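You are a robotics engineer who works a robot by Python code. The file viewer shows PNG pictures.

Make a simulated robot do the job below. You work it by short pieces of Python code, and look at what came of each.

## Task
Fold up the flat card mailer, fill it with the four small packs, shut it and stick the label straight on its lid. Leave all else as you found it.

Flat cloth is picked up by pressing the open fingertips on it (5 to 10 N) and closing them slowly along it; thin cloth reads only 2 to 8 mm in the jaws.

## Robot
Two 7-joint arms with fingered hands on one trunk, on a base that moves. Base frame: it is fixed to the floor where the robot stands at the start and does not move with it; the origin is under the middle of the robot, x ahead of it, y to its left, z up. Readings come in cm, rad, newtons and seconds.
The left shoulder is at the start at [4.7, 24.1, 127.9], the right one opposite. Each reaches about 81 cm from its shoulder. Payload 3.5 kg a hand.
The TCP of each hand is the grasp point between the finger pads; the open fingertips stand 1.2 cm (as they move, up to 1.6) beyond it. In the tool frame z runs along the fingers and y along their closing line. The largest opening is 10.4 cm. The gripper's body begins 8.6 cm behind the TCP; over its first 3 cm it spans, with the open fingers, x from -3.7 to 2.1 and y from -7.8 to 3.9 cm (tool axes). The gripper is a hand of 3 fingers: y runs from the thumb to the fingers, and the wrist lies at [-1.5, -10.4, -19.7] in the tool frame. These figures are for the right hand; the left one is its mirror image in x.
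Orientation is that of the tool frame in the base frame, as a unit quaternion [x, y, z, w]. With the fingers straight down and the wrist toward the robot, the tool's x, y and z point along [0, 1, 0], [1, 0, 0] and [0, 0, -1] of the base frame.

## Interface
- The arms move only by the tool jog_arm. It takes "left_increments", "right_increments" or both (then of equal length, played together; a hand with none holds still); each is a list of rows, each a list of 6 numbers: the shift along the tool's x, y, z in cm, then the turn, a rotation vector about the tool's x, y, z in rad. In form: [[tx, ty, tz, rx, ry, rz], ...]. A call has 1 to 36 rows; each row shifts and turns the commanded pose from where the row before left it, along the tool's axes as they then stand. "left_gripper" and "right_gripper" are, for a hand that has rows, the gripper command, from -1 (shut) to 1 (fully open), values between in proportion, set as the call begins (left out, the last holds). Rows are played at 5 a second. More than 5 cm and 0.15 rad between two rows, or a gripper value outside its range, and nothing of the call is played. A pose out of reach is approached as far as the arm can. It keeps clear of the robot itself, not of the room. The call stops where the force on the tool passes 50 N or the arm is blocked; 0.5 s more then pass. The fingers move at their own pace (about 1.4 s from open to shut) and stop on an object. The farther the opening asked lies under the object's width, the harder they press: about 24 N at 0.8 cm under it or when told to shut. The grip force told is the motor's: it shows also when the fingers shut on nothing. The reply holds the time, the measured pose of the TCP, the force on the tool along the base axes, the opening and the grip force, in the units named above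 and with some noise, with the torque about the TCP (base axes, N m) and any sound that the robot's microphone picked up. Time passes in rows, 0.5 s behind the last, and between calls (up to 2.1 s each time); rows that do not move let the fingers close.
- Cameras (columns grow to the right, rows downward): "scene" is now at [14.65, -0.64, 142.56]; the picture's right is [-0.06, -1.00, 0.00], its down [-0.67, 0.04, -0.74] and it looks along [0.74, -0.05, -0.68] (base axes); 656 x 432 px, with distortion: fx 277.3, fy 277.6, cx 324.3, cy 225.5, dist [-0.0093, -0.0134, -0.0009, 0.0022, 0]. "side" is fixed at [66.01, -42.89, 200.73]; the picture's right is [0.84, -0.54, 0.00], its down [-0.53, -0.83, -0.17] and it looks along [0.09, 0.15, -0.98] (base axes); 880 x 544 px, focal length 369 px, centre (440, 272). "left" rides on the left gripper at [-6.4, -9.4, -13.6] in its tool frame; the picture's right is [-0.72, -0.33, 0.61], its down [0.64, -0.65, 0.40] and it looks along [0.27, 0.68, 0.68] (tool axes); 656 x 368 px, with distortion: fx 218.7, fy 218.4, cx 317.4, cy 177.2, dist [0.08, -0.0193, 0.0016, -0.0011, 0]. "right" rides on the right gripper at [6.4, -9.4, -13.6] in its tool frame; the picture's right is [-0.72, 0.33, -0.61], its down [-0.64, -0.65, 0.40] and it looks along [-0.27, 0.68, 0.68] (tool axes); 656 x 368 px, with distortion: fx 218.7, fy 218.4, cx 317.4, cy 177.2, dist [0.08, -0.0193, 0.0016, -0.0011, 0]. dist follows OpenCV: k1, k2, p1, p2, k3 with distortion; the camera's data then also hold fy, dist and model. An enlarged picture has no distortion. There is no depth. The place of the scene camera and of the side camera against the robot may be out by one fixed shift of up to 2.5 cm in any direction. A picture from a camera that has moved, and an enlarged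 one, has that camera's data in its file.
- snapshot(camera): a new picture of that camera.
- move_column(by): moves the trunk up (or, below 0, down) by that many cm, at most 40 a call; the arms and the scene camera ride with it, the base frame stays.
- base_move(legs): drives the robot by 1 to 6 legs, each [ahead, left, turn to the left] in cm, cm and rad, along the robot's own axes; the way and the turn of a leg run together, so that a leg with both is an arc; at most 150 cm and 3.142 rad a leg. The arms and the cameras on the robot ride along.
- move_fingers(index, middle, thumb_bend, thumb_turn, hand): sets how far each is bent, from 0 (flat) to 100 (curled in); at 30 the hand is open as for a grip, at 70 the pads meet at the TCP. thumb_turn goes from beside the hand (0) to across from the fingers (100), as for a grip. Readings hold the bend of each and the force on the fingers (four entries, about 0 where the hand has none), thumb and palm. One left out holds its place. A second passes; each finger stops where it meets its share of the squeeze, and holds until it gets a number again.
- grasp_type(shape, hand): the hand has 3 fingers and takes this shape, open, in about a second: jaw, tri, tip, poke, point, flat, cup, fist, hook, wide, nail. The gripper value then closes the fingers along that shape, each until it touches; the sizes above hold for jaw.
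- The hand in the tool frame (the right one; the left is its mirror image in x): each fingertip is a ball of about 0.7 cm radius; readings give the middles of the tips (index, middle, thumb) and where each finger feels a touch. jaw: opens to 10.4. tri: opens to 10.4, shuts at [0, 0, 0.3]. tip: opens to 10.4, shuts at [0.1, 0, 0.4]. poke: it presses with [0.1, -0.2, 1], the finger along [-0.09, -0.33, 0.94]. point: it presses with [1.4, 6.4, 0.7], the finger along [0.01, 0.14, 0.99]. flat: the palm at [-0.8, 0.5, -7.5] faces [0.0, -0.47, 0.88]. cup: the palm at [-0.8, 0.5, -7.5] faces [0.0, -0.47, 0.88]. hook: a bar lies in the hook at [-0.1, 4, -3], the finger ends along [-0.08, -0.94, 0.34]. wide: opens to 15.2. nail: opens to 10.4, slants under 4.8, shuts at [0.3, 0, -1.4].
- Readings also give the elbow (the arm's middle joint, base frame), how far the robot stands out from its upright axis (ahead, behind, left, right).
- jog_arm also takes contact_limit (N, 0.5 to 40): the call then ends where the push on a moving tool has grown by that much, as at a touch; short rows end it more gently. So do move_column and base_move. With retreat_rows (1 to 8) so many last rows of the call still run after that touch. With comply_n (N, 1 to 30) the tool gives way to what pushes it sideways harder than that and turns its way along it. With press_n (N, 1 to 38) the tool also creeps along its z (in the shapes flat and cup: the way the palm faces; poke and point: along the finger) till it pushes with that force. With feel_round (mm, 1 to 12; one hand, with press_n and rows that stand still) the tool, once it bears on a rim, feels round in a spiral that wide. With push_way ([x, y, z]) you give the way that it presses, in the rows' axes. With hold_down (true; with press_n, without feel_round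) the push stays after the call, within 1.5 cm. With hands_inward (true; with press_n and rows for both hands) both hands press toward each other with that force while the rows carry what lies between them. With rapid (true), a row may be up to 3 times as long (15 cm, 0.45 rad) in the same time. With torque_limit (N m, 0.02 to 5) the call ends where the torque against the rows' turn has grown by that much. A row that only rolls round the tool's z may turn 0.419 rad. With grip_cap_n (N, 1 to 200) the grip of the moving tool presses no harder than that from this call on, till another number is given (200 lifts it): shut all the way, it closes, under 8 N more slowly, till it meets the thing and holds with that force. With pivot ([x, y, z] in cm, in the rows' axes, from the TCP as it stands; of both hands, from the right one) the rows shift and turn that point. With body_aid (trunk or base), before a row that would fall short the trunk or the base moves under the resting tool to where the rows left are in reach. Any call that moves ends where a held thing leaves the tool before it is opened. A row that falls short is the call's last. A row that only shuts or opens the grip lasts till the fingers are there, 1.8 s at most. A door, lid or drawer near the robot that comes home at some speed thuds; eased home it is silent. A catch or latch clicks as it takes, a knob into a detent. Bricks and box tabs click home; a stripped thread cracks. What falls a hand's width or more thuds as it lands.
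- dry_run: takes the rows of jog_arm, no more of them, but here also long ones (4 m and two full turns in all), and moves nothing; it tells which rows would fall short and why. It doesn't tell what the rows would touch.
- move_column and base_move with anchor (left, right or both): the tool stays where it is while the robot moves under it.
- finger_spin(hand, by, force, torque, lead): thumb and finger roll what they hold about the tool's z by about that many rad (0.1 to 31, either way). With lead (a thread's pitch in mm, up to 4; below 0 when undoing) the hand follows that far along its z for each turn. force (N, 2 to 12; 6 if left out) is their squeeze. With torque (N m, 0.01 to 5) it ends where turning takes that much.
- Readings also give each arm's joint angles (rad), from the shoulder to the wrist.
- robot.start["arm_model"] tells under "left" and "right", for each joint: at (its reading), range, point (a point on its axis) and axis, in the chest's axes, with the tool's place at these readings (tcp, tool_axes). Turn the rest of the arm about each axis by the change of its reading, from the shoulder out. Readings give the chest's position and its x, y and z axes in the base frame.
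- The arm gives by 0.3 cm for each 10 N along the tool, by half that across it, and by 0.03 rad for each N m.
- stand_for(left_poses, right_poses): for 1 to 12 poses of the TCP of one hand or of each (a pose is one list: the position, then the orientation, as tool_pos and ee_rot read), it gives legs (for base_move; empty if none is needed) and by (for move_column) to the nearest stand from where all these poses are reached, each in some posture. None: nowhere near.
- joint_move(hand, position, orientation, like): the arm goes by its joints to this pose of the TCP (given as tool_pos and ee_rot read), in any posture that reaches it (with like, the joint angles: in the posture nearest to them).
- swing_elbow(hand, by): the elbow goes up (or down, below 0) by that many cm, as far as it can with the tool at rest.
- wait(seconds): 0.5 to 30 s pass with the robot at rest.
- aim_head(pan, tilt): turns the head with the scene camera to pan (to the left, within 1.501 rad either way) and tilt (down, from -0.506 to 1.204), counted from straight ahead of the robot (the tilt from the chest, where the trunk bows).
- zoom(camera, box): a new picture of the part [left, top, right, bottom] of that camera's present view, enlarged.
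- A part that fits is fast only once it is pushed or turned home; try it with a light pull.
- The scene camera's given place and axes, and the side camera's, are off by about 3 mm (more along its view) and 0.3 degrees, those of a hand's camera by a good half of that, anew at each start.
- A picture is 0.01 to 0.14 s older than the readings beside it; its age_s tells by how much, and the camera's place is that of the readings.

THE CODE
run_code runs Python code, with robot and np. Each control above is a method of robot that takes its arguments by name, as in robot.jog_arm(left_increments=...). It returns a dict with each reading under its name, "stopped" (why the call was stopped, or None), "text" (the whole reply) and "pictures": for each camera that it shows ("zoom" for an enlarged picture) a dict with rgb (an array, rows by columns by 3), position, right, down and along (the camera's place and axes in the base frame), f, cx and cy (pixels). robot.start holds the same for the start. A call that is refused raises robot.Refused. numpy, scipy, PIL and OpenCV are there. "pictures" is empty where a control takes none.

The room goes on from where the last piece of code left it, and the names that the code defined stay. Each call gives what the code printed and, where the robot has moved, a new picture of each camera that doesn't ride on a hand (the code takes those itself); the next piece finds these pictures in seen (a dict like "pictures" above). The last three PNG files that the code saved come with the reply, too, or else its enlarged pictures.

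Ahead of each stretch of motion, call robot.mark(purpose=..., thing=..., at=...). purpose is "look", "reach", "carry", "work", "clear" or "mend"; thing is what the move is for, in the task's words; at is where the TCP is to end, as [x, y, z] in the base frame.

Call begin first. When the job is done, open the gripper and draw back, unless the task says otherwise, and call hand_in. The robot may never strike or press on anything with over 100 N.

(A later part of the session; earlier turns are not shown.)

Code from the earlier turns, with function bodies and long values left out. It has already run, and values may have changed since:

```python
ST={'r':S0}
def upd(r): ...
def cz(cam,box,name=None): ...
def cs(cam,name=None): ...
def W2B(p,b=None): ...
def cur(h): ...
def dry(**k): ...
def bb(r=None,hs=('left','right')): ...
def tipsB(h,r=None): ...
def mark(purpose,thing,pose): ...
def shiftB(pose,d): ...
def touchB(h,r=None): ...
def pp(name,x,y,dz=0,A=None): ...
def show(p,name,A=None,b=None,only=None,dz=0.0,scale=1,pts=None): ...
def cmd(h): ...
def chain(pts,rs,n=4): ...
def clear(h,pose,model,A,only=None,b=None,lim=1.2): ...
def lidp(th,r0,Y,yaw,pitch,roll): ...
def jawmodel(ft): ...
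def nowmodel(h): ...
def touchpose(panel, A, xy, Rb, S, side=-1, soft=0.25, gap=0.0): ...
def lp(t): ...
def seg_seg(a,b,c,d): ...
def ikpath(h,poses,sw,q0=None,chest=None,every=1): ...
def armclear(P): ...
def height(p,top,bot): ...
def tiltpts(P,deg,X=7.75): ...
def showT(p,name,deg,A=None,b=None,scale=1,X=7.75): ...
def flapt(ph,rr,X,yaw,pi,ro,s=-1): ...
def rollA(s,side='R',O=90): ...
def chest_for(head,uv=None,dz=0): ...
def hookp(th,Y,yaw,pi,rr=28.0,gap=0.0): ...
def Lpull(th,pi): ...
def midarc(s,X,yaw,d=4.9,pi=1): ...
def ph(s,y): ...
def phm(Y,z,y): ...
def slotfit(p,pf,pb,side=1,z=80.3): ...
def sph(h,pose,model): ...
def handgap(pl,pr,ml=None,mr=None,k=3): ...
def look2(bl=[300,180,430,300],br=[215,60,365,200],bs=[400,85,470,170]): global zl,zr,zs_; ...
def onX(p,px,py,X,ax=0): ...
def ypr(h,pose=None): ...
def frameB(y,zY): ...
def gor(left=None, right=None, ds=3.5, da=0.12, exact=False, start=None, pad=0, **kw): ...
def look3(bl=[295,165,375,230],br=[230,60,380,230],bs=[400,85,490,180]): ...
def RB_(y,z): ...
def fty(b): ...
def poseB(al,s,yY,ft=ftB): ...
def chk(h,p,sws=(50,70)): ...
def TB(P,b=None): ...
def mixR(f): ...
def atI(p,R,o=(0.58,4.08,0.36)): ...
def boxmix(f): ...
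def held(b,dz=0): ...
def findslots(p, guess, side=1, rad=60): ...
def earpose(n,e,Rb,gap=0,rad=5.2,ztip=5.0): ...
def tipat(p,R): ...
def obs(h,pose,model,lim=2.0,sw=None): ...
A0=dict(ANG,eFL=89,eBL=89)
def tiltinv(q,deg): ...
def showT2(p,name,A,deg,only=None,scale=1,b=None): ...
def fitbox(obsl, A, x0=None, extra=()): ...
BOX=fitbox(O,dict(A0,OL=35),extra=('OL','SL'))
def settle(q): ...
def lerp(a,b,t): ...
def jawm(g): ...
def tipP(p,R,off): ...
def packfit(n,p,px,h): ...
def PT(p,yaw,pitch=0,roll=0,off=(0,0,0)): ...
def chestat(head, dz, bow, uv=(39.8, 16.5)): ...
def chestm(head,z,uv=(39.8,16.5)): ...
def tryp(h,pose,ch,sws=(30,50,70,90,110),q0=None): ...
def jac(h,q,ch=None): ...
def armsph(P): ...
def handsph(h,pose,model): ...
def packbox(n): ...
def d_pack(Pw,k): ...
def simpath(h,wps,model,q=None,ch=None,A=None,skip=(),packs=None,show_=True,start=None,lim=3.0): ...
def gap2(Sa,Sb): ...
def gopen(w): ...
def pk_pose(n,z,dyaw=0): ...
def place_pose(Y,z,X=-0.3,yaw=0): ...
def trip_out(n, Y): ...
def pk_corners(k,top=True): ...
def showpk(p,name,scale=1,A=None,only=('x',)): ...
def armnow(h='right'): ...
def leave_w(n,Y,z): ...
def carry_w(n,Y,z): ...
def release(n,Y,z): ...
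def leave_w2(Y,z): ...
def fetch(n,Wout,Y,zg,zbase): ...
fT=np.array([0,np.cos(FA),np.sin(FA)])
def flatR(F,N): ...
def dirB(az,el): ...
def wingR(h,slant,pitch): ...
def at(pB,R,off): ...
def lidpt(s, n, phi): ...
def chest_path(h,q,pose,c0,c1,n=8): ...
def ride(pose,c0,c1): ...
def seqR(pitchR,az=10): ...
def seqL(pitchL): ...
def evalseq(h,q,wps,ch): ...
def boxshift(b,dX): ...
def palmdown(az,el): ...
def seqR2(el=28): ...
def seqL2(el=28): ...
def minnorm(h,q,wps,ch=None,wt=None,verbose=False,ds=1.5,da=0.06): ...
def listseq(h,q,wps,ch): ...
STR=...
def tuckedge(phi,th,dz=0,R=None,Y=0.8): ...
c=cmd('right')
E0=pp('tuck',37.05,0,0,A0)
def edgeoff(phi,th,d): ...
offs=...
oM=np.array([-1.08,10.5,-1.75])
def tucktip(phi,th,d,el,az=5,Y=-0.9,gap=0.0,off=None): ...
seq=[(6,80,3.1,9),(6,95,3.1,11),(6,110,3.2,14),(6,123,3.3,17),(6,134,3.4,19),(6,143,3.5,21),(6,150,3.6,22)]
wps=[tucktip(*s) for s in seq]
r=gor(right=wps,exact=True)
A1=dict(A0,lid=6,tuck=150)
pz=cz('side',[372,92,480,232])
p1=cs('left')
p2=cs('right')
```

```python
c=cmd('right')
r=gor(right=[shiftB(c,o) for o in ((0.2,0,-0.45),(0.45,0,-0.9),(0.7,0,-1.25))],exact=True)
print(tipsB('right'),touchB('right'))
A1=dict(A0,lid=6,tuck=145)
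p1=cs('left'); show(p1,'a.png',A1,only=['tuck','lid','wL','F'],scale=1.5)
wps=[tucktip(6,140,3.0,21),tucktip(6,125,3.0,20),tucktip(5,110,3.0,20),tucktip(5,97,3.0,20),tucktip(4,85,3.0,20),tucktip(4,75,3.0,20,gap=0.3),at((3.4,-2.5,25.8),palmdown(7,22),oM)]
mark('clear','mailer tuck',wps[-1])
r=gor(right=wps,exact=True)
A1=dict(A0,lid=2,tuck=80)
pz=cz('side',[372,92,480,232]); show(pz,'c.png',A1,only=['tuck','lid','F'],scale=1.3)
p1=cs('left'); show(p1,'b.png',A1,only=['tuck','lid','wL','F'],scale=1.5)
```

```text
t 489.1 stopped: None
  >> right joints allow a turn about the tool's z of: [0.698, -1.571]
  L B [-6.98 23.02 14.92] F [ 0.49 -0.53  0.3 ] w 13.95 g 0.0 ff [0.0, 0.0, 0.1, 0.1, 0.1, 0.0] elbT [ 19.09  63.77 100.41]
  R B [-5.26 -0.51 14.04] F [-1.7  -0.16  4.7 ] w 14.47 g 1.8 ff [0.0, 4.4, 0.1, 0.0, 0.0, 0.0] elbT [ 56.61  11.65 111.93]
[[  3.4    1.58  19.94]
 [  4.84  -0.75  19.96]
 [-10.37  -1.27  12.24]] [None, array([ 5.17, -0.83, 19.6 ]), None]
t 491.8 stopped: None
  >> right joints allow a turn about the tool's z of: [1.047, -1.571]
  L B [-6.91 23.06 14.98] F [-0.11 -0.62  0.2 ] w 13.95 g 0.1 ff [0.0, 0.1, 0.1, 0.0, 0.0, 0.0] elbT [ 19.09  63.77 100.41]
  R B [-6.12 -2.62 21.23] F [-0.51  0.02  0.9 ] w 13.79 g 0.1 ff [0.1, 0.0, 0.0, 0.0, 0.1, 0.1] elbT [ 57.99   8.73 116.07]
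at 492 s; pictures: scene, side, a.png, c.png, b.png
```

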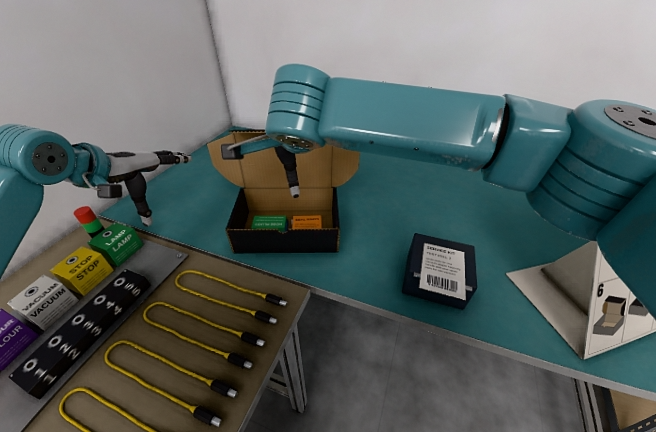

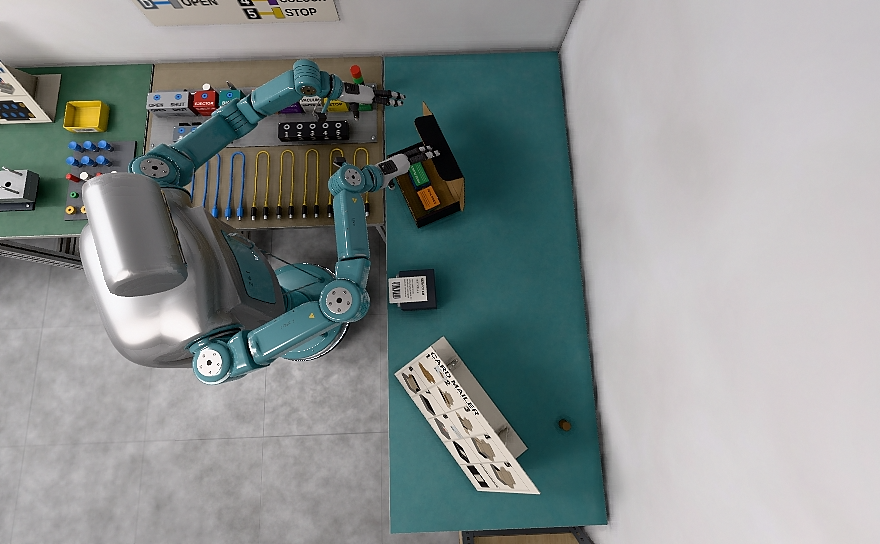

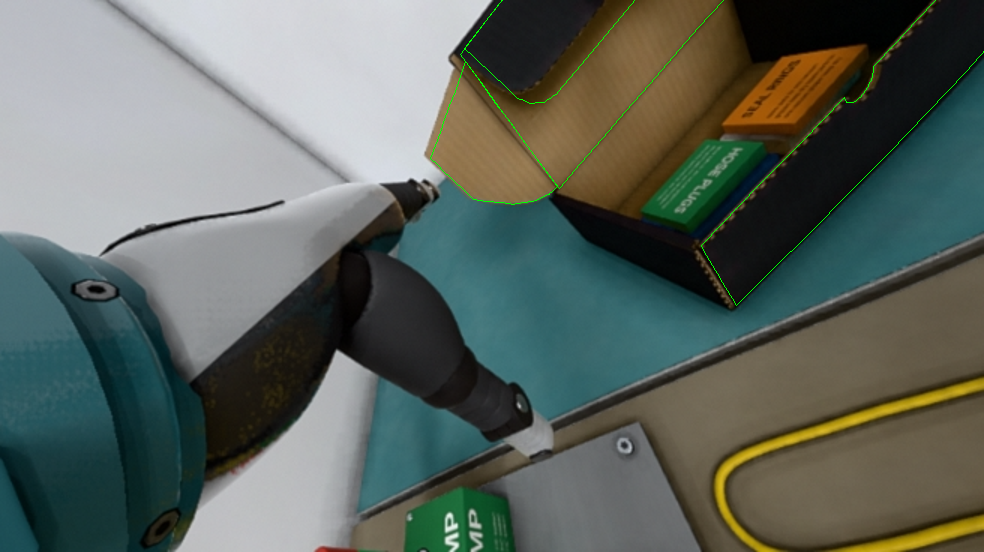

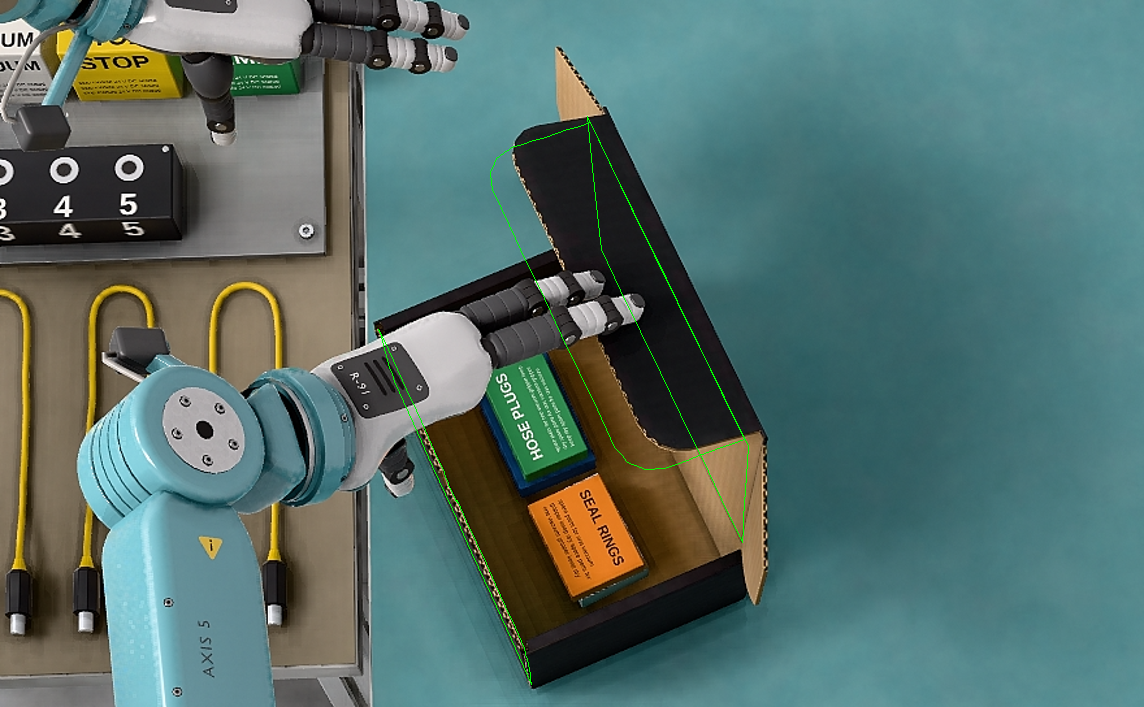

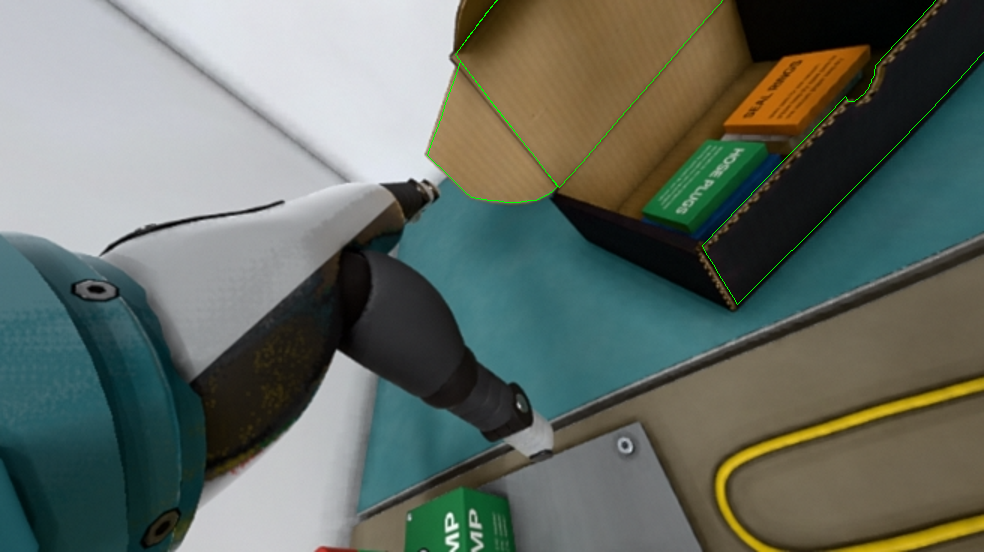

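```python
k=1.3
ob=[(pz,'F',-15.15,11.75,379/k,329/k),(pz,'F',-15.15,-11.75,524/k,652/k),(pz,'lid',30.1,10.95,603/k,112/k),(pz,'lid',30.1,-10.95,762/k,436/k),(pz,'wL',27.15,17.6,558/k,48/k),
    (pz,'tuck',37.05,8.4,514/k,150/k),(pz,'tuck',37.05,-8.4,640/k,425/k)]
b=fitbox(ob,dict(A0,tuck=70),extra=('lid','tuck'))
A0.update(lid=-1.3,tuck=69,wL=0,wR=22.5)
show(pz,'c.png',A0,only=['tuck','lid','F','wL','wR'],scale=1.3)
p1=cs('left'); show(p1,'b.png',A0,only=['tuck','lid','wL','F'],scale=1.5)
p2=cs('right'); show(p2,'a.png',A0,only=['tuck','lid','wL','F'],scale=1.5)
print(ST['r']['left_fingertips'],ST['r']['right_fingertips'])
```

```text
res 0.38 u,v,a,roll [74.37 50.95] [23.84 -0.19] {'lid': np.float64(-1.6), 'tuck': np.float64(64.5)}
[[-1.22, 9.81, -2.55], [1.15, 10.55, -1.98], [0.41, -5.31, 0.3]] [[1.17, 9.58, -2.37], [-1.09, 10.74, -1.96], [-0.32, -5.46, 0.23]]
at 492 s; pictures: c.png, b.png, a.png
```

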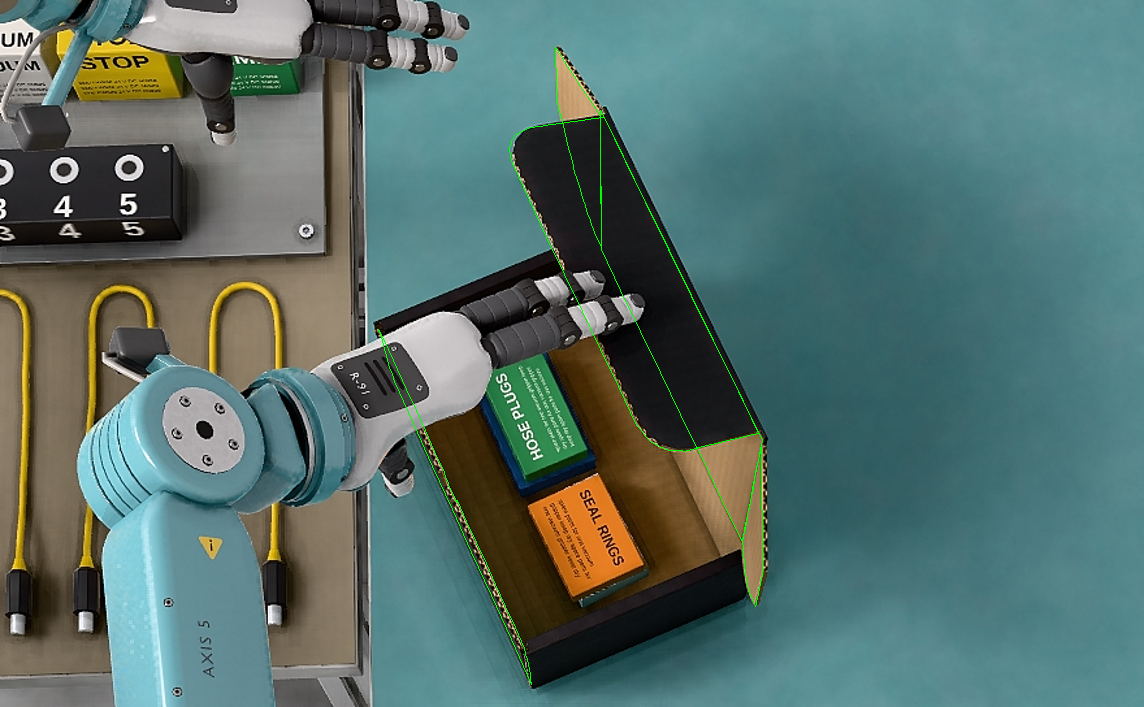

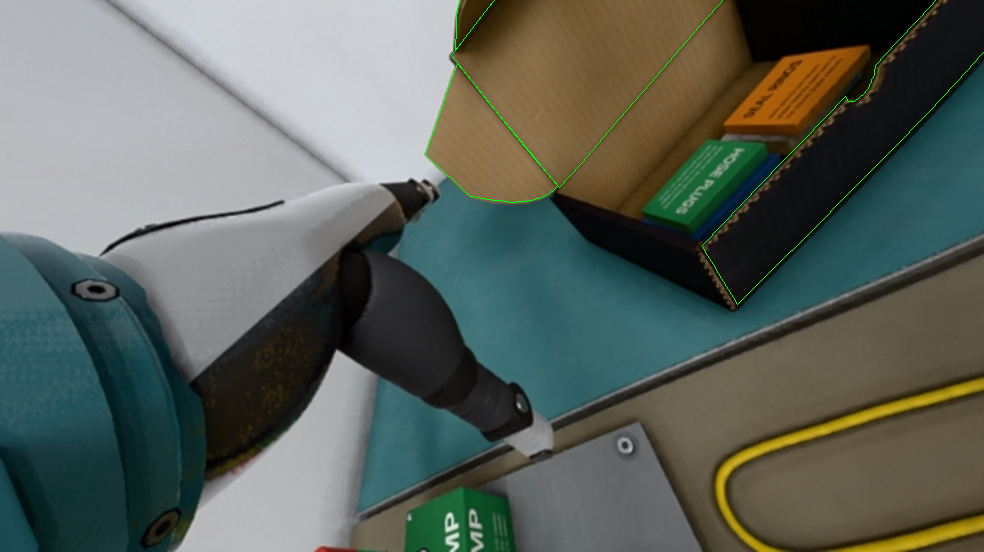

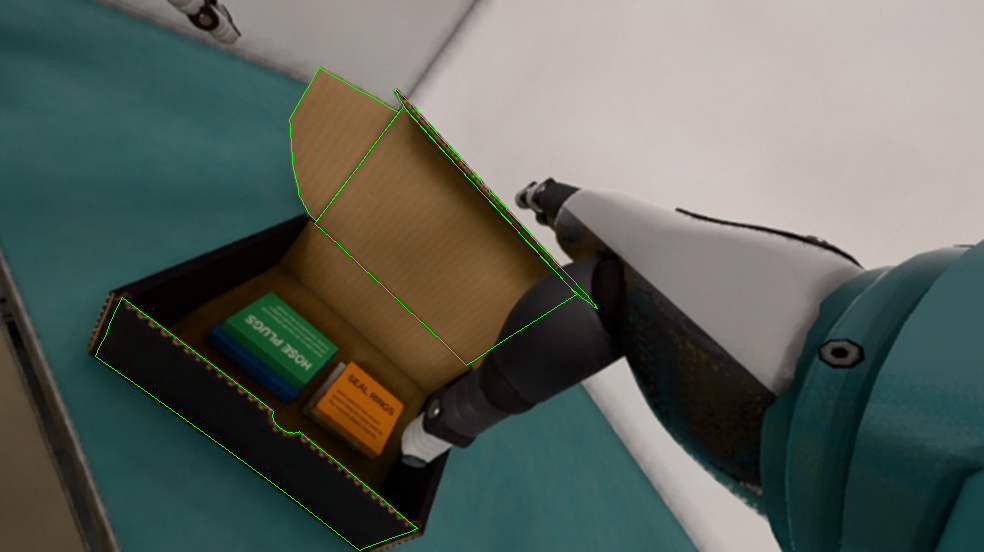

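```python
OI={'left':np.array([-1.2,9.75,-2.5]),'right':np.array([1.2,9.75,-2.5])}; OM={'left':np.array([1.1,10.65,-2.0]),'right':np.array([-1.1,10.65,-2.0])}
def wedge(h,th,gap,az=30,el=18,s=9.7,e=2.0,A=None):
    sg=1 if h=='left' else -1; n='wL' if h=='left' else 'wR'; A=dict(A or A0,**{n:th})
    p=pp(n,15.15+s,sg*(17.6+gap),-0.15,A); return at(p,palmdown(-sg*az,el),OI[h]-e*fT+[-sg*0.78,0,0])
def wtip(h,th,w,az=30,el=18,s=9.05,gap=0,A=None):
    sg=1 if h=='left' else -1; n='wL' if h=='left' else 'wR'; A=dict(A or A0,**{n:th})
    p=pp(n,15.15+s,sg*(10.95+w),-(0.15+0.7+gap),A); return at(p,palmdown(-sg*az,el),OI[h])
def foldpose(h,d=0.55,Y=0,gap=0,az=8,el=42,A=None):
    sg=1 if h=='left' else -1; p=pp('tuck',30.1+d,Y,-0.15,A or A0)+[0,0,0.72+gap]; return at(p,palmdown(-sg*az,el),OM[h])
fR=foldpose('right',0.55,-1.5,0.5)
WR=[at((6.3,-1.8,25.0),palmdown(8,36),OM['right']),fR]
l0=wedge('left',0,0.7)
WL=[shiftB(l0,(-1.5,1.6,0.3)),l0]
q1,SR=simpath('right',WR,STR); q2,SL=simpath('left',WL,STR); print(gap2(SR,SL))
strokeL=[(0,wedge('left',0,-0.25))]+[(t,wedge('left',t,-0.35)) for t in (7,16,27,39,51)]+[(t,wtip('left',t,4.75-0.007*(t-60))) for t in (66,82,98,114,129,143,155,166)]
A2=dict(A0,tuck=88)
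for t,w in strokeL: print(t,W2B(w[0]+w[1].apply(OI['left'])).round(1),clear('left',w,STR,dict(A2,wL=t),lim=1.2),'|',handgap(w,fR,STR,STR,k=1))
listseq('left',q2,[w for t,w in strokeL][::3]+[strokeL[-1][1]],None)
dry(left=WL+[w for t,w in strokeL]);
```

```text
right 6 pts; end q [ 1.89 -0.23 -1.43  0.48  1.19 -1.25  0.65] sw 86 elb [ 52.  17. 118.] board 25.0
     lid:0.7@5(middle0) tuck:0.1@5(index0) jlim:1.7@5(q2)
left 9 pts; end q [ 1.35  0.39 -0.45  0.56  1.3  -0.92 -0.9 ] sw 33 elb [ 29.  60. 105.] board 77.5
     wL:0.5@8(index2)
(np.float64(15.4), 0, 9)
0 [10.1 17.1 16.7] index2/wL:-0.22o | Lindex0/Rindex0:17.44
7 [ 9.3 16.9 16.7] index3/wL:-0.26o | Lindex0/Rindex0:17.18
16 [ 8.3 16.8 16.8] index3/wL:-0.22o | Lindex0/Rindex0:16.88
27 [ 7.2 16.4 16.8] index3/wL:-0.17o | Lindex0/Rindex0:16.39
39 [ 6.1 15.7 16.8] index3/wL:-0.10o | Lindex0/Rindex0:15.74
51 [ 5.1 14.8 16.8] index3/wL:-0.03o | Lindex0/Rindex0:14.96
66 [ 3.9 13.6 16.8] index0/wL:0.06o | Lindex0/Rindex0:14.16
82 [ 3.4 12.4 16.8] index0/wL:0.08o | Lindex0/Rindex0:13.22
98 [ 3.3 11.2 16.8] index0/wL:0.10o middle0/wL:1.18o | Lindex0/Rindex0:12.24
114 [ 3.5  9.9 16.8] index0/wL:0.11o middle0/wL:0.51o | Lindex0/Rindex0:11.26
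129 [ 4.   8.9 16.8] index0/wL:0.11o middle0/lid:0.93i middle0/wL:-0.15o | Lindex0/Rindex0:10.42
143 [ 4.7  8.1 16.8] index0/wL:0.10o middle0/lid:0.27i middle0/wL:-0.76o | Lindex0/Rindex0:9.77
155 [ 5.4  7.6 16.7] index0/wL:0.09o middle0/lid:-0.43i middle0/wL:-0.49i | Lindex0/Rindex0:9.35
166 [ 6.1  7.3 16.7] index0/lid:0.99i index0/wL:0.07o middle0/lid:-0.61o middle1/wL:-0.77o | Lindex1/Rindex0:9.05
      0 err0.0 [ 1.33  0.39 -0.47  0.61  1.28 -0.91 -0.85] sw 34 elb [ 29.  60. 105.] wr [ 52.  76. 106.] bd 
      1 err0.0 [ 1.17  0.5  -0.48  0.96  1.23 -0.93 -0.63] sw 39 elb [ 25.  62. 101.] wr [ 50.  74. 106.] bd 
      2 err0.0 [ 1.04  0.57 -0.49  1.26  1.13 -0.93 -0.4 ] sw 43 elb [22. 62. 99.] wr [ 48.  70. 106.] bd 
      3 err0.0 [ 1.03  0.53 -0.53  1.34  1.04 -0.92 -0.28] sw 43 elb [22. 61. 98.] wr [ 49.  67. 106.] bd 
      4 err0.0 [ 1.09  0.45 -0.56  1.24  1.   -0.9  -0.28] sw 41 elb [25. 60. 99.] wr [ 52.  65. 106.] bd 
      5 err0.0 [ 1.11  0.43 -0.57  1.2   1.   -0.9  -0.3 ] sw 41 elb [26. 60. 99.] wr [ 52.  65. 106.] bd 
8 rows: every row is in reach
left fingertips at the last pose, as now bent (base frame): [[97.2, 8.8, 96.8], [99.4, 10.0, 96.5], [88.0, 18.2, 88.7]]
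at 492 s; pictures: scene, side
```

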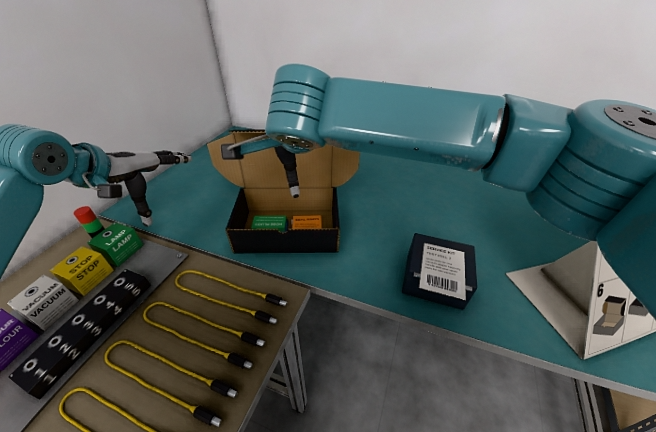

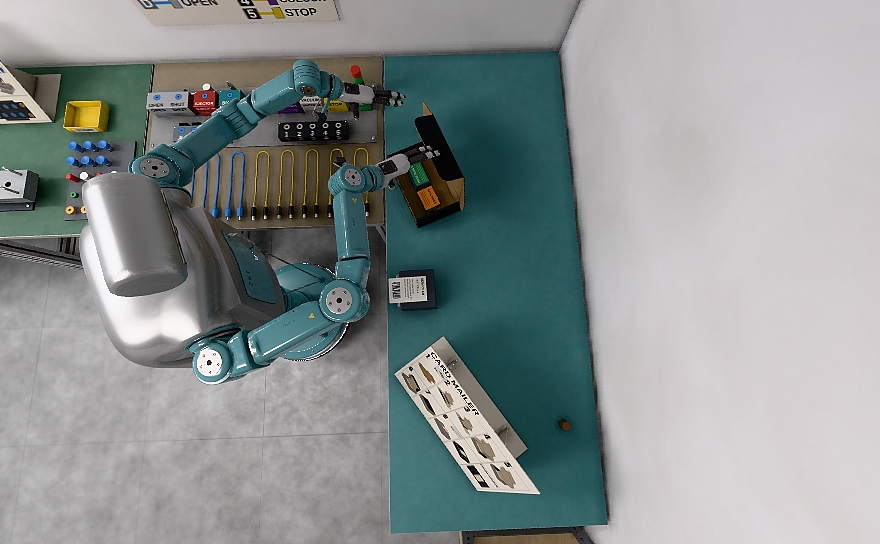

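```python
def wing_stroke(h,th0):
    e=[(t,wedge(h,t,-0.35,el=22,s=9.9)) for t in (7,16,27,39,51) if t>th0+3]
    tp=[(t,wtip(h,t,4.8-0.005*(t-60),az=az,el=22,s=9.15)) for t,az in ((66,28),(82,22),(98,15),(114,8),(129,1),(143,-6),(155,-11),(166,-15))]
    return [(th0,wedge(h,th0,-0.25,el=22,s=9.9))]+e+tp
fR=foldpose('right',0.55,-2.0,0.5,el=37)
WR=[at((6.3,-2.2,25.2),palmdown(8,33),OM['right']),fR]
l0=wedge('left',0,0.7,el=22,s=9.9); WL=[shiftB(l0,(-1.5,1.6,0.3)),l0]
q1,SR=simpath('right',WR,STR); q2,SL=simpath('left',WL,STR); print(gap2(SR,SL))
strokeL=wing_stroke('left',0)
for t,w in strokeL: print(t,W2B(w[0]+w[1].apply(OI['left'])).round(1),clear('left',w,STR,dict(A2,wL=t),lim=1.2),'|',handgap(w,fR,STR,STR,k=1))
listseq('left',q2,[w for t,w in strokeL][::3]+[strokeL[-1][1]],None)
dry(left=WL+[w for t,w in strokeL]); dry(right=WR+[shiftB(fR,(0,0,-2))]);
```

```text
right 5 pts; end q [ 1.86 -0.09 -1.48  0.79  1.09 -1.22  0.84] sw 88 elb [ 55.  14. 117.] board 24.9
     lid:0.7@4(middle0) tuck:-0.0@4(index0)
left 8 pts; end q [ 1.4   0.38 -0.48  0.52  1.24 -0.97 -0.85] sw 33 elb [ 30.  60. 107.] board 77.3
     wL:0.5@7(index2)
(np.float64(15.5), 0, 8)
0 [10.  17.1 16.8] index2/wL:-0.23o | Lindex1/Rindex0:17.83
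7 [ 9.3 17.  16.8] index3/wL:-0.27o | Lindex0/Rindex0:17.58
16 [ 8.3 16.8 16.8] index3/wL:-0.23o | Lindex0/Rindex0:17.28
27 [ 7.1 16.4 16.9] index3/wL:-0.18o | Lindex0/Rindex0:16.80
39 [ 6.  15.7 16.9] index3/wL:-0.11o | Lindex0/Rindex0:16.14
51 [ 5.1 14.8 16.9] index3/wL:-0.04o | Lindex0/Rindex0:15.36
66 [ 3.8 13.7 16.9] index2/wL:0.04o | Lindex0/Rindex0:14.52
82 [ 3.3 12.4 16.9] index0/wL:0.07o | Lindex0/Rindex0:13.56
98 [ 3.2 11.2 16.9] index0/wL:0.09o | Lindex0/Rindex0:12.52
114 [ 3.4  9.9 16.9] index0/wL:0.10o | Lbody12/Rbody15:9.87
129 [ 3.9  8.8 16.9] index0/wL:0.11o middle0/wL:1.10o | Lbody12/Rbody15:6.94
143 [ 4.5  8.  16.9] index0/wL:0.12o middle0/wL:0.82o | Lbody12/Rbody15:4.47
155 [ 5.3  7.4 16.8] index0/wL:0.13o middle0/lid:1.17i middle0/wL:0.52o | Lbody12/Rbody15:3.02
166 [ 6.   7.  16.8] index0/lid:1.14i index0/wL:0.13o middle0/lid:0.60i middle0/wL:0.21o thumb0/F:1.15o | Lbody12/Rbody15:2.20
      0 err0.0 [ 1.38  0.38 -0.49  0.58  1.22 -0.97 -0.8 ] sw 34 elb [ 29.  60. 106.] wr [ 53.  76. 107.] bd 
      1 err0.0 [ 1.22  0.49 -0.5   0.94  1.18 -1.01 -0.58] sw 39 elb [ 26.  62. 102.] wr [ 50.  74. 107.] bd 
      2 err0.0 [ 1.08  0.57 -0.52  1.29  1.05 -1.01 -0.29] sw 43 elb [ 22.  62. 100.] wr [ 48.  69. 107.] bd 
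      3 err0.0 [ 1.    0.47 -0.62  1.61  0.45 -1.17  0.44] sw 43 elb [23. 60. 97.] wr [ 49.  57. 107.] bd 
      4 err0.0 [ 1.08  0.22 -0.73  1.48  0.05 -1.39  0.82] sw 39 elb [29. 54. 97.] wr [ 55.  48. 107.] bd 
      5 err0.0 [ 1.11  0.16 -0.75  1.4  -0.02 -1.41  0.88] sw 38 elb [31. 53. 98.] wr [ 56.  47. 107.] bd 
12 rows: every row is in reach
left fingertips at the last pose, as now bent (base frame): [[97.1, 8.6, 96.9], [97.8, 10.9, 96.5], [83.4, 8.7, 89.7]]
3 rows: every row is in reach
right fingertips at the last pose, as now bent (base frame): [[96.2, 1.8, 102.5], [97.3, -0.5, 102.1], [81.3, 0.4, 99.3]]
at 492 s; pictures: scene, side
```

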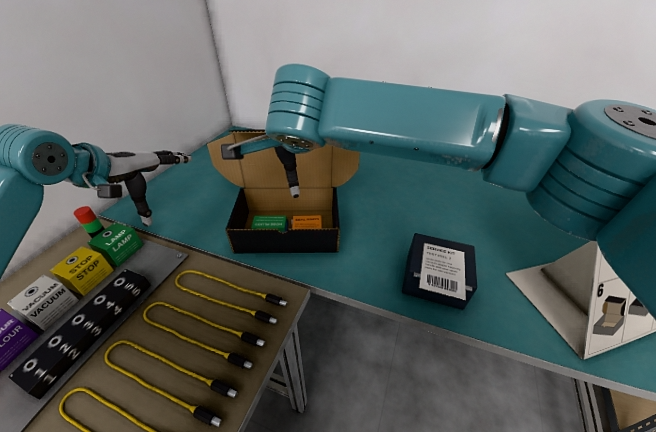

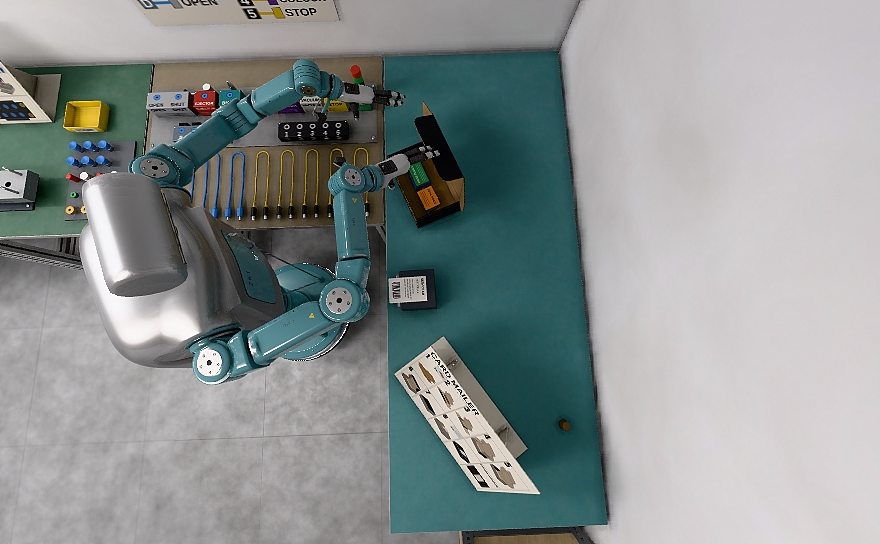

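```python
fR=foldpose('right',0.55,-2.0,0.35,az=18,el=38)
WR=[at((6.2,-2.2,25.3),palmdown(14,33),OM['right']),fR]
print(handgap(strokeL[-1][1],fR,STR,STR,k=2))
mark('reach','mailer left wing',l0)
r=gor(left=WL,right=WR,ds=3.0,da=0.12)
c=cmd('right'); down=[float(x) for x in c[1].inv().apply([0,0,-1.0])]
r=upd(robot.jog_arm(right_increments=[[0]*6]*5,press_n=9,push_way=down,hold_down=True)); bb(r)
print(tipsB('right'),touchB('right'),tipsB('left'))
A2=dict(A0,tuck=85)
p1=cs('left'); show(p1,'b.png',A2,only=['tuck','lid','wL','F'],scale=1.5)
pz=cz('side',[372,82,480,222]); show(pz,'c.png',A2,only=['tuck','lid','F','wL','wR'],scale=1.3)
```

```text
Lbody15/Rthumb2:3.29 Lbody15/Rthumb1:3.30
t 493.3 stopped: None
  >> left joints allow a turn about the tool's z of: [0.0, -1.745]
  >> right joints allow a turn about the tool's z of: [0.698, -0.524]
  L B [ 3.1  23.5  11.48] F [-0.08  0.49 -0.8 ] w 13.95 g 0.0 ff [0.0, 0.0, 0.0, 0.0, 0.0, 0.1] elbT [ 29.36  60.15 106.59]
  R B [-2.97 -4.19 21.75] F [-0.54  0.22 -0.4 ] w 13.83 g 0.2 ff [0.0, 0.1, 0.0, 0.1, 0.0, 0.0] elbT [ 56.67  11.8  116.6 ]
t 494.8 stopped: None
  >> right joints allow a turn about the tool's z of: [0.698, -0.698]
  L B [ 3.05 23.53 11.49] F [ 0.75 -0.29  0.7 ] w 13.95 g 0.1 ff [0.0, 0.1, 0.0, 0.1, 0.0, 0.0] elbT [ 29.77  60.37 106.74]
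  R B [-2.88 -4.07 20.97] F [-0.3  -0.65  5.6 ] w 13.75 g 2.3 ff [0.5, 5.1, 0.1, 0.0, 0.0, 0.0] elbT [ 56.9   11.45 116.25]
[[ 5.66 -0.04 23.71]
 [ 7.42 -1.82 23.37]
 [-7.95 -6.08 20.53]] [array([ 5.57, -0.07, 23.1 ]), array([ 7.45, -1.83, 22.9 ]), None] [[ 9.92 18.17 16.8 ]
 [11.86 19.78 16.47]
 [-1.07 26.38  9.65]]
at 495 s; pictures: scene, side, b.png, c.png
```

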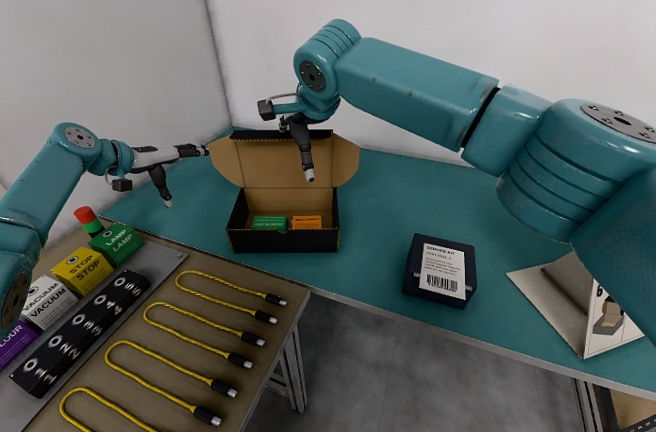

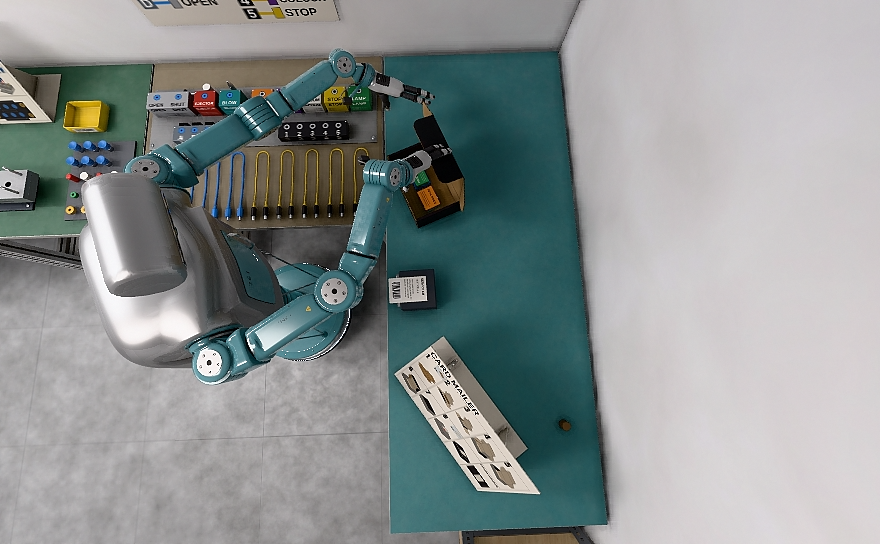

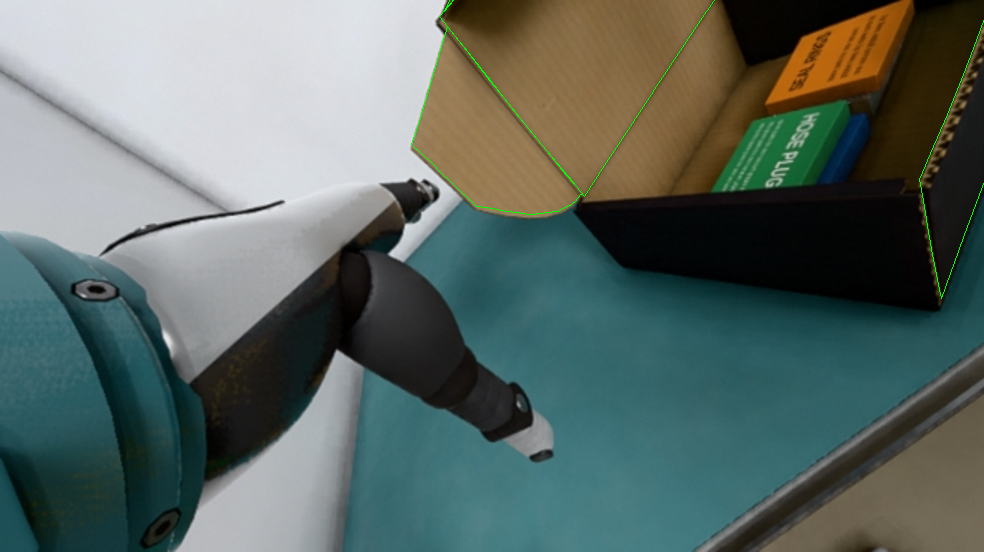

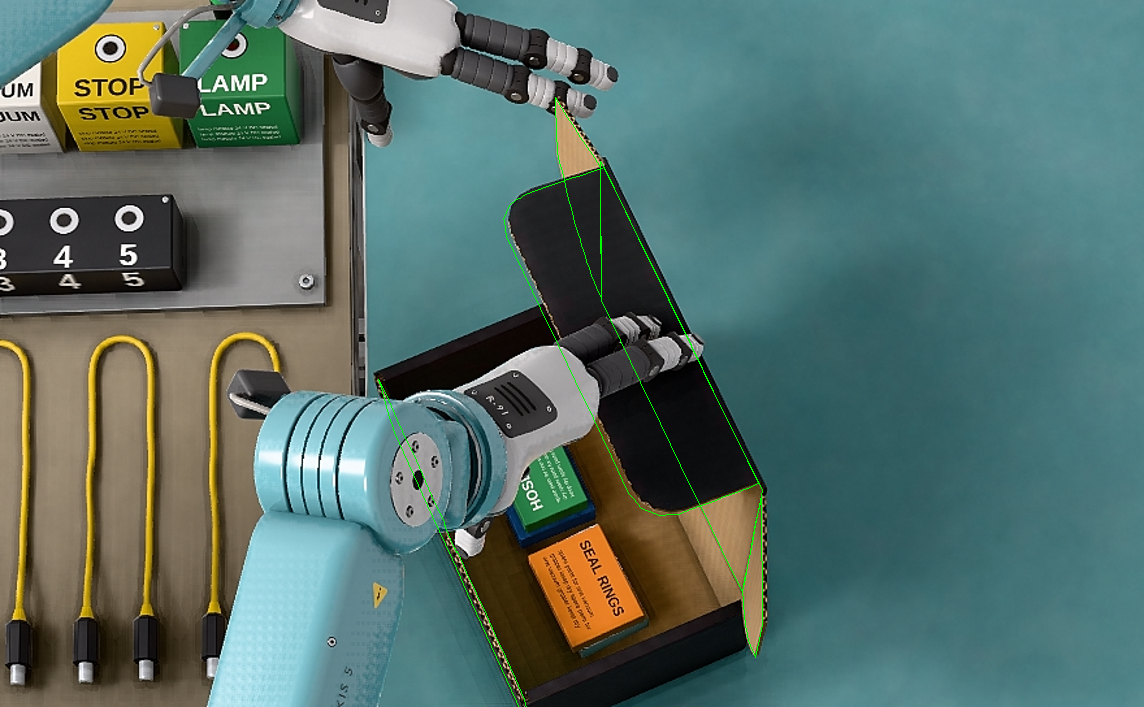

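```python
mark('work','mailer left wing',strokeL[-1][1])
wps=[wedge('left',0,0.1,el=22,s=9.9)]+[w for t,w in strokeL if t<=82]
r=gor(left=wps,exact=True)
print(tipsB('right'),touchB('right'),tipsB('left'),touchB('left'))
A2=dict(A0,tuck=80,wL=82)
p1=cs('left'); show(p1,'b.png',A2,only=['tuck','lid','wL','F'],scale=1.5)
pz=cz('side',[372,82,480,222]); show(pz,'c.png',A2,only=['tuck','lid','F','wL','wR'],scale=1.3)
ps=cz('scene',[180,100,380,265]); show(ps,'a.png',A2,only=['tuck','lid','F','wL','wR'],scale=1.5)
```

```text
t 497.2 stopped: None
  >> left joints allow a turn about the tool's z of: [1.047, -2.443]
  L B [-4.23 16.76 11.75] F [ 0.15  0.33 -0.8 ] w 13.71 g 0.1 ff [0.2, 0.0, 0.0, 0.0, 0.0, 0.1] elbT [21.63 61.75 98.43]
  R B [-2.75 -4.14 19.84] F [-0.41  0.04  0.4 ] w 13.89 g 0.2 ff [0.0, 0.1, 0.0, 0.1, 0.0, 0.0] elbT [ 56.58  11.54 115.79]
[[ 5.98 -0.05 22.51]
 [ 7.57 -1.86 21.9 ]
 [-7.83 -6.14 19.51]] [] [[ 3.29 12.48 16.85]
 [ 5.02 14.21 16.7 ]
 [-8.7  19.04  9.93]] []
at 497 s; pictures: scene, side, b.png, c.png, a.png
```

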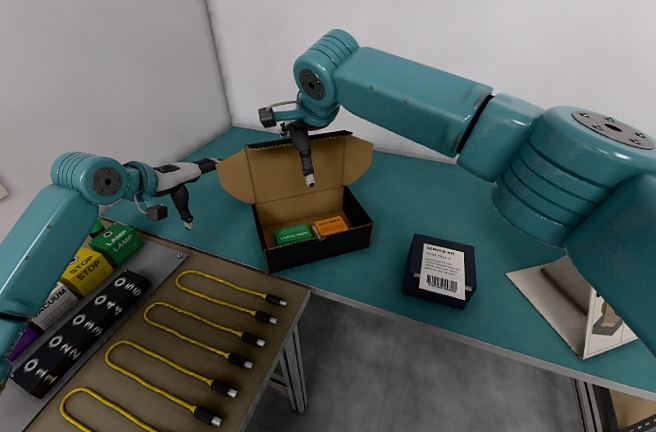

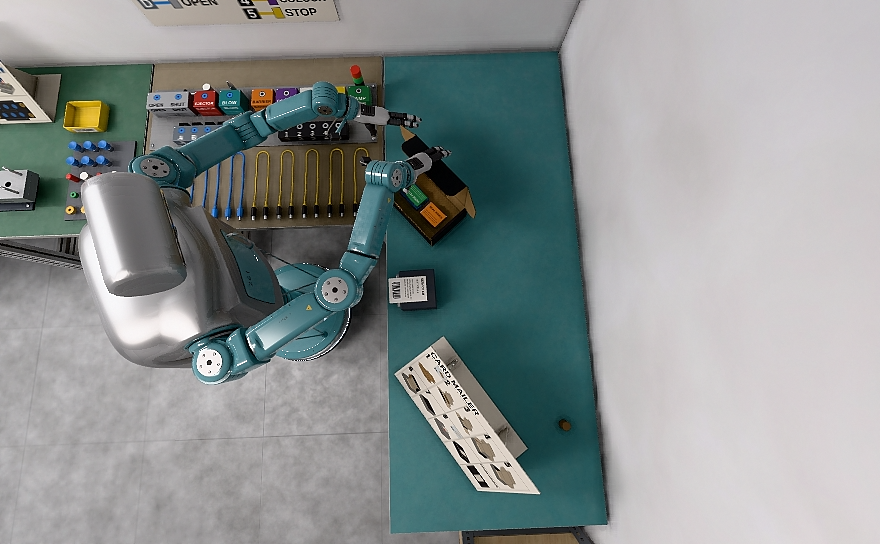

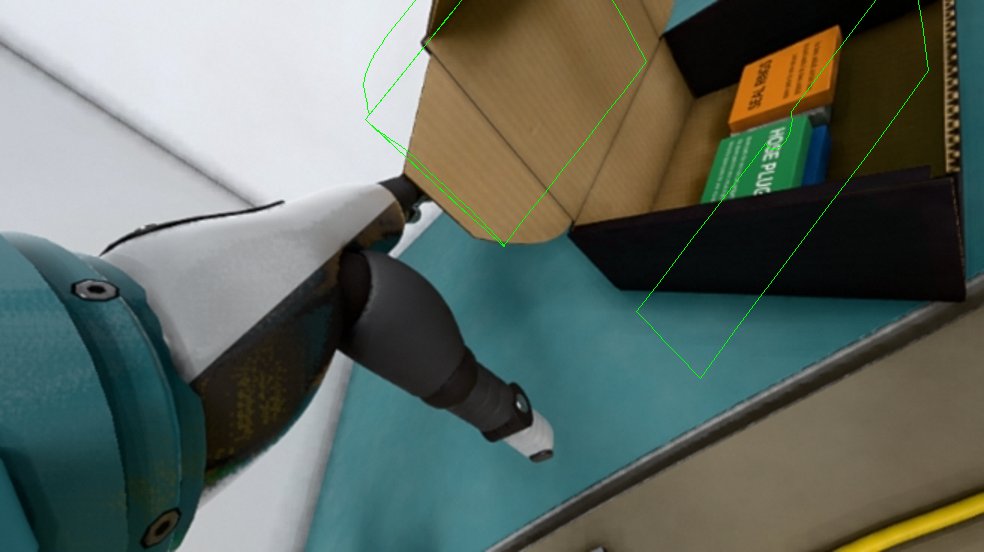

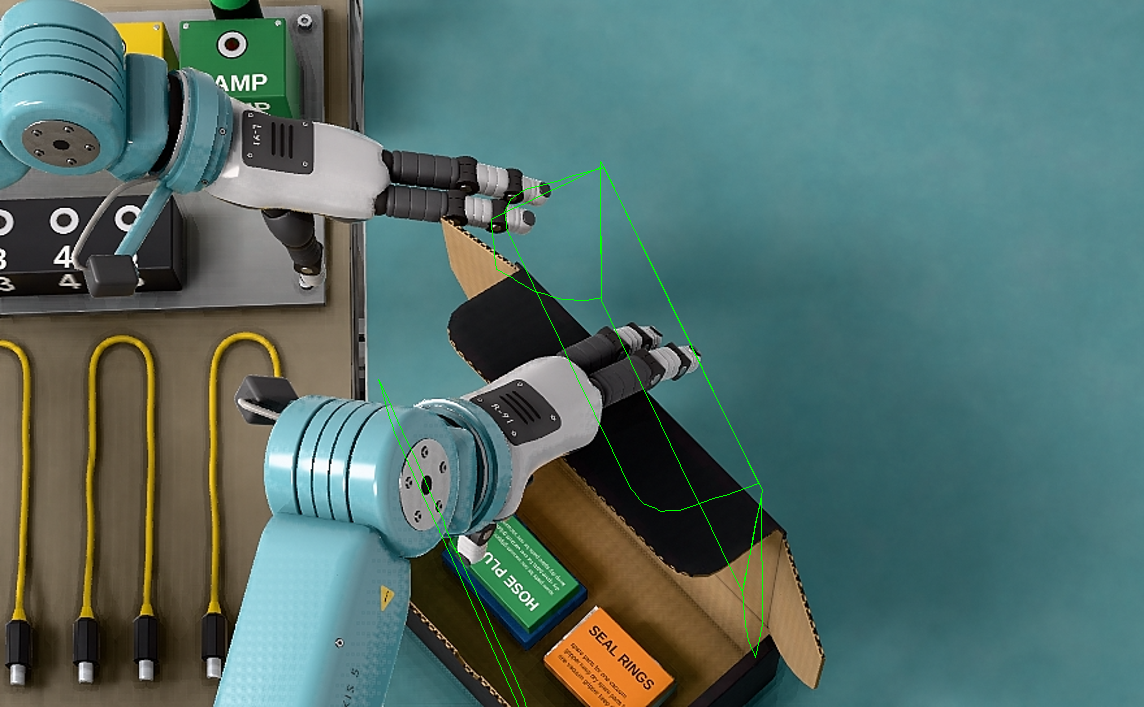

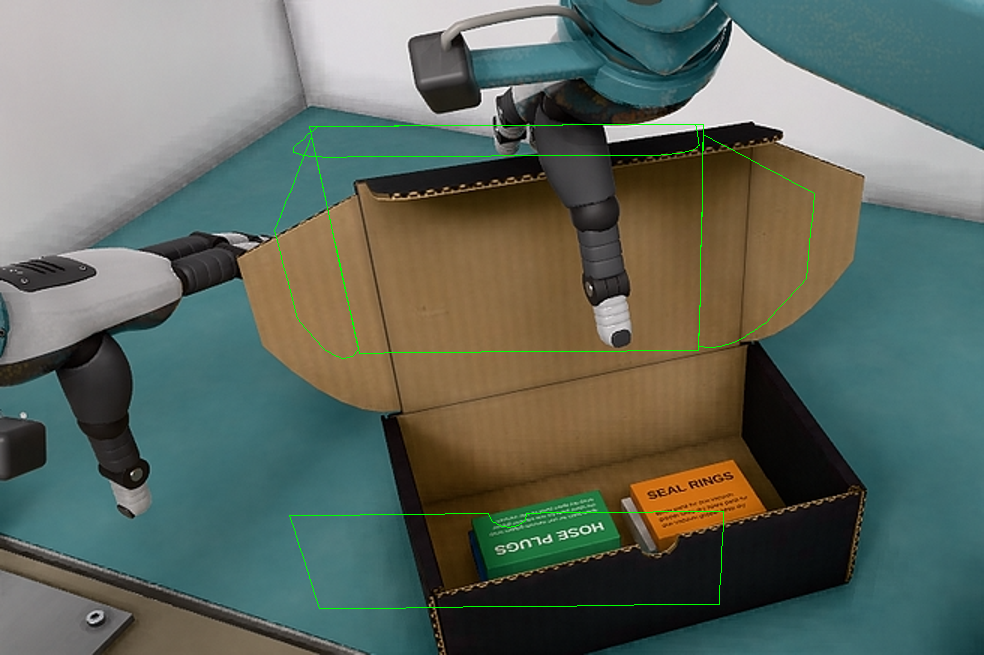

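```python
BOX_before=dict(BOX)
pz=cz('side',[372,112,492,252]); ps=cz('scene',[200,110,390,285])
show(pz,'a.png',A0,only=['x'],scale=1.5); show(ps,'b.png',A0,only=['x'],scale=1.5)
print(ST['r']['left_fingertips'])
```

```text
[[-1.11, 9.69, -2.41], [1.15, 10.55, -1.98], [0.41, -5.31, 0.3]]
at 497 s; pictures: a.png, b.png
```

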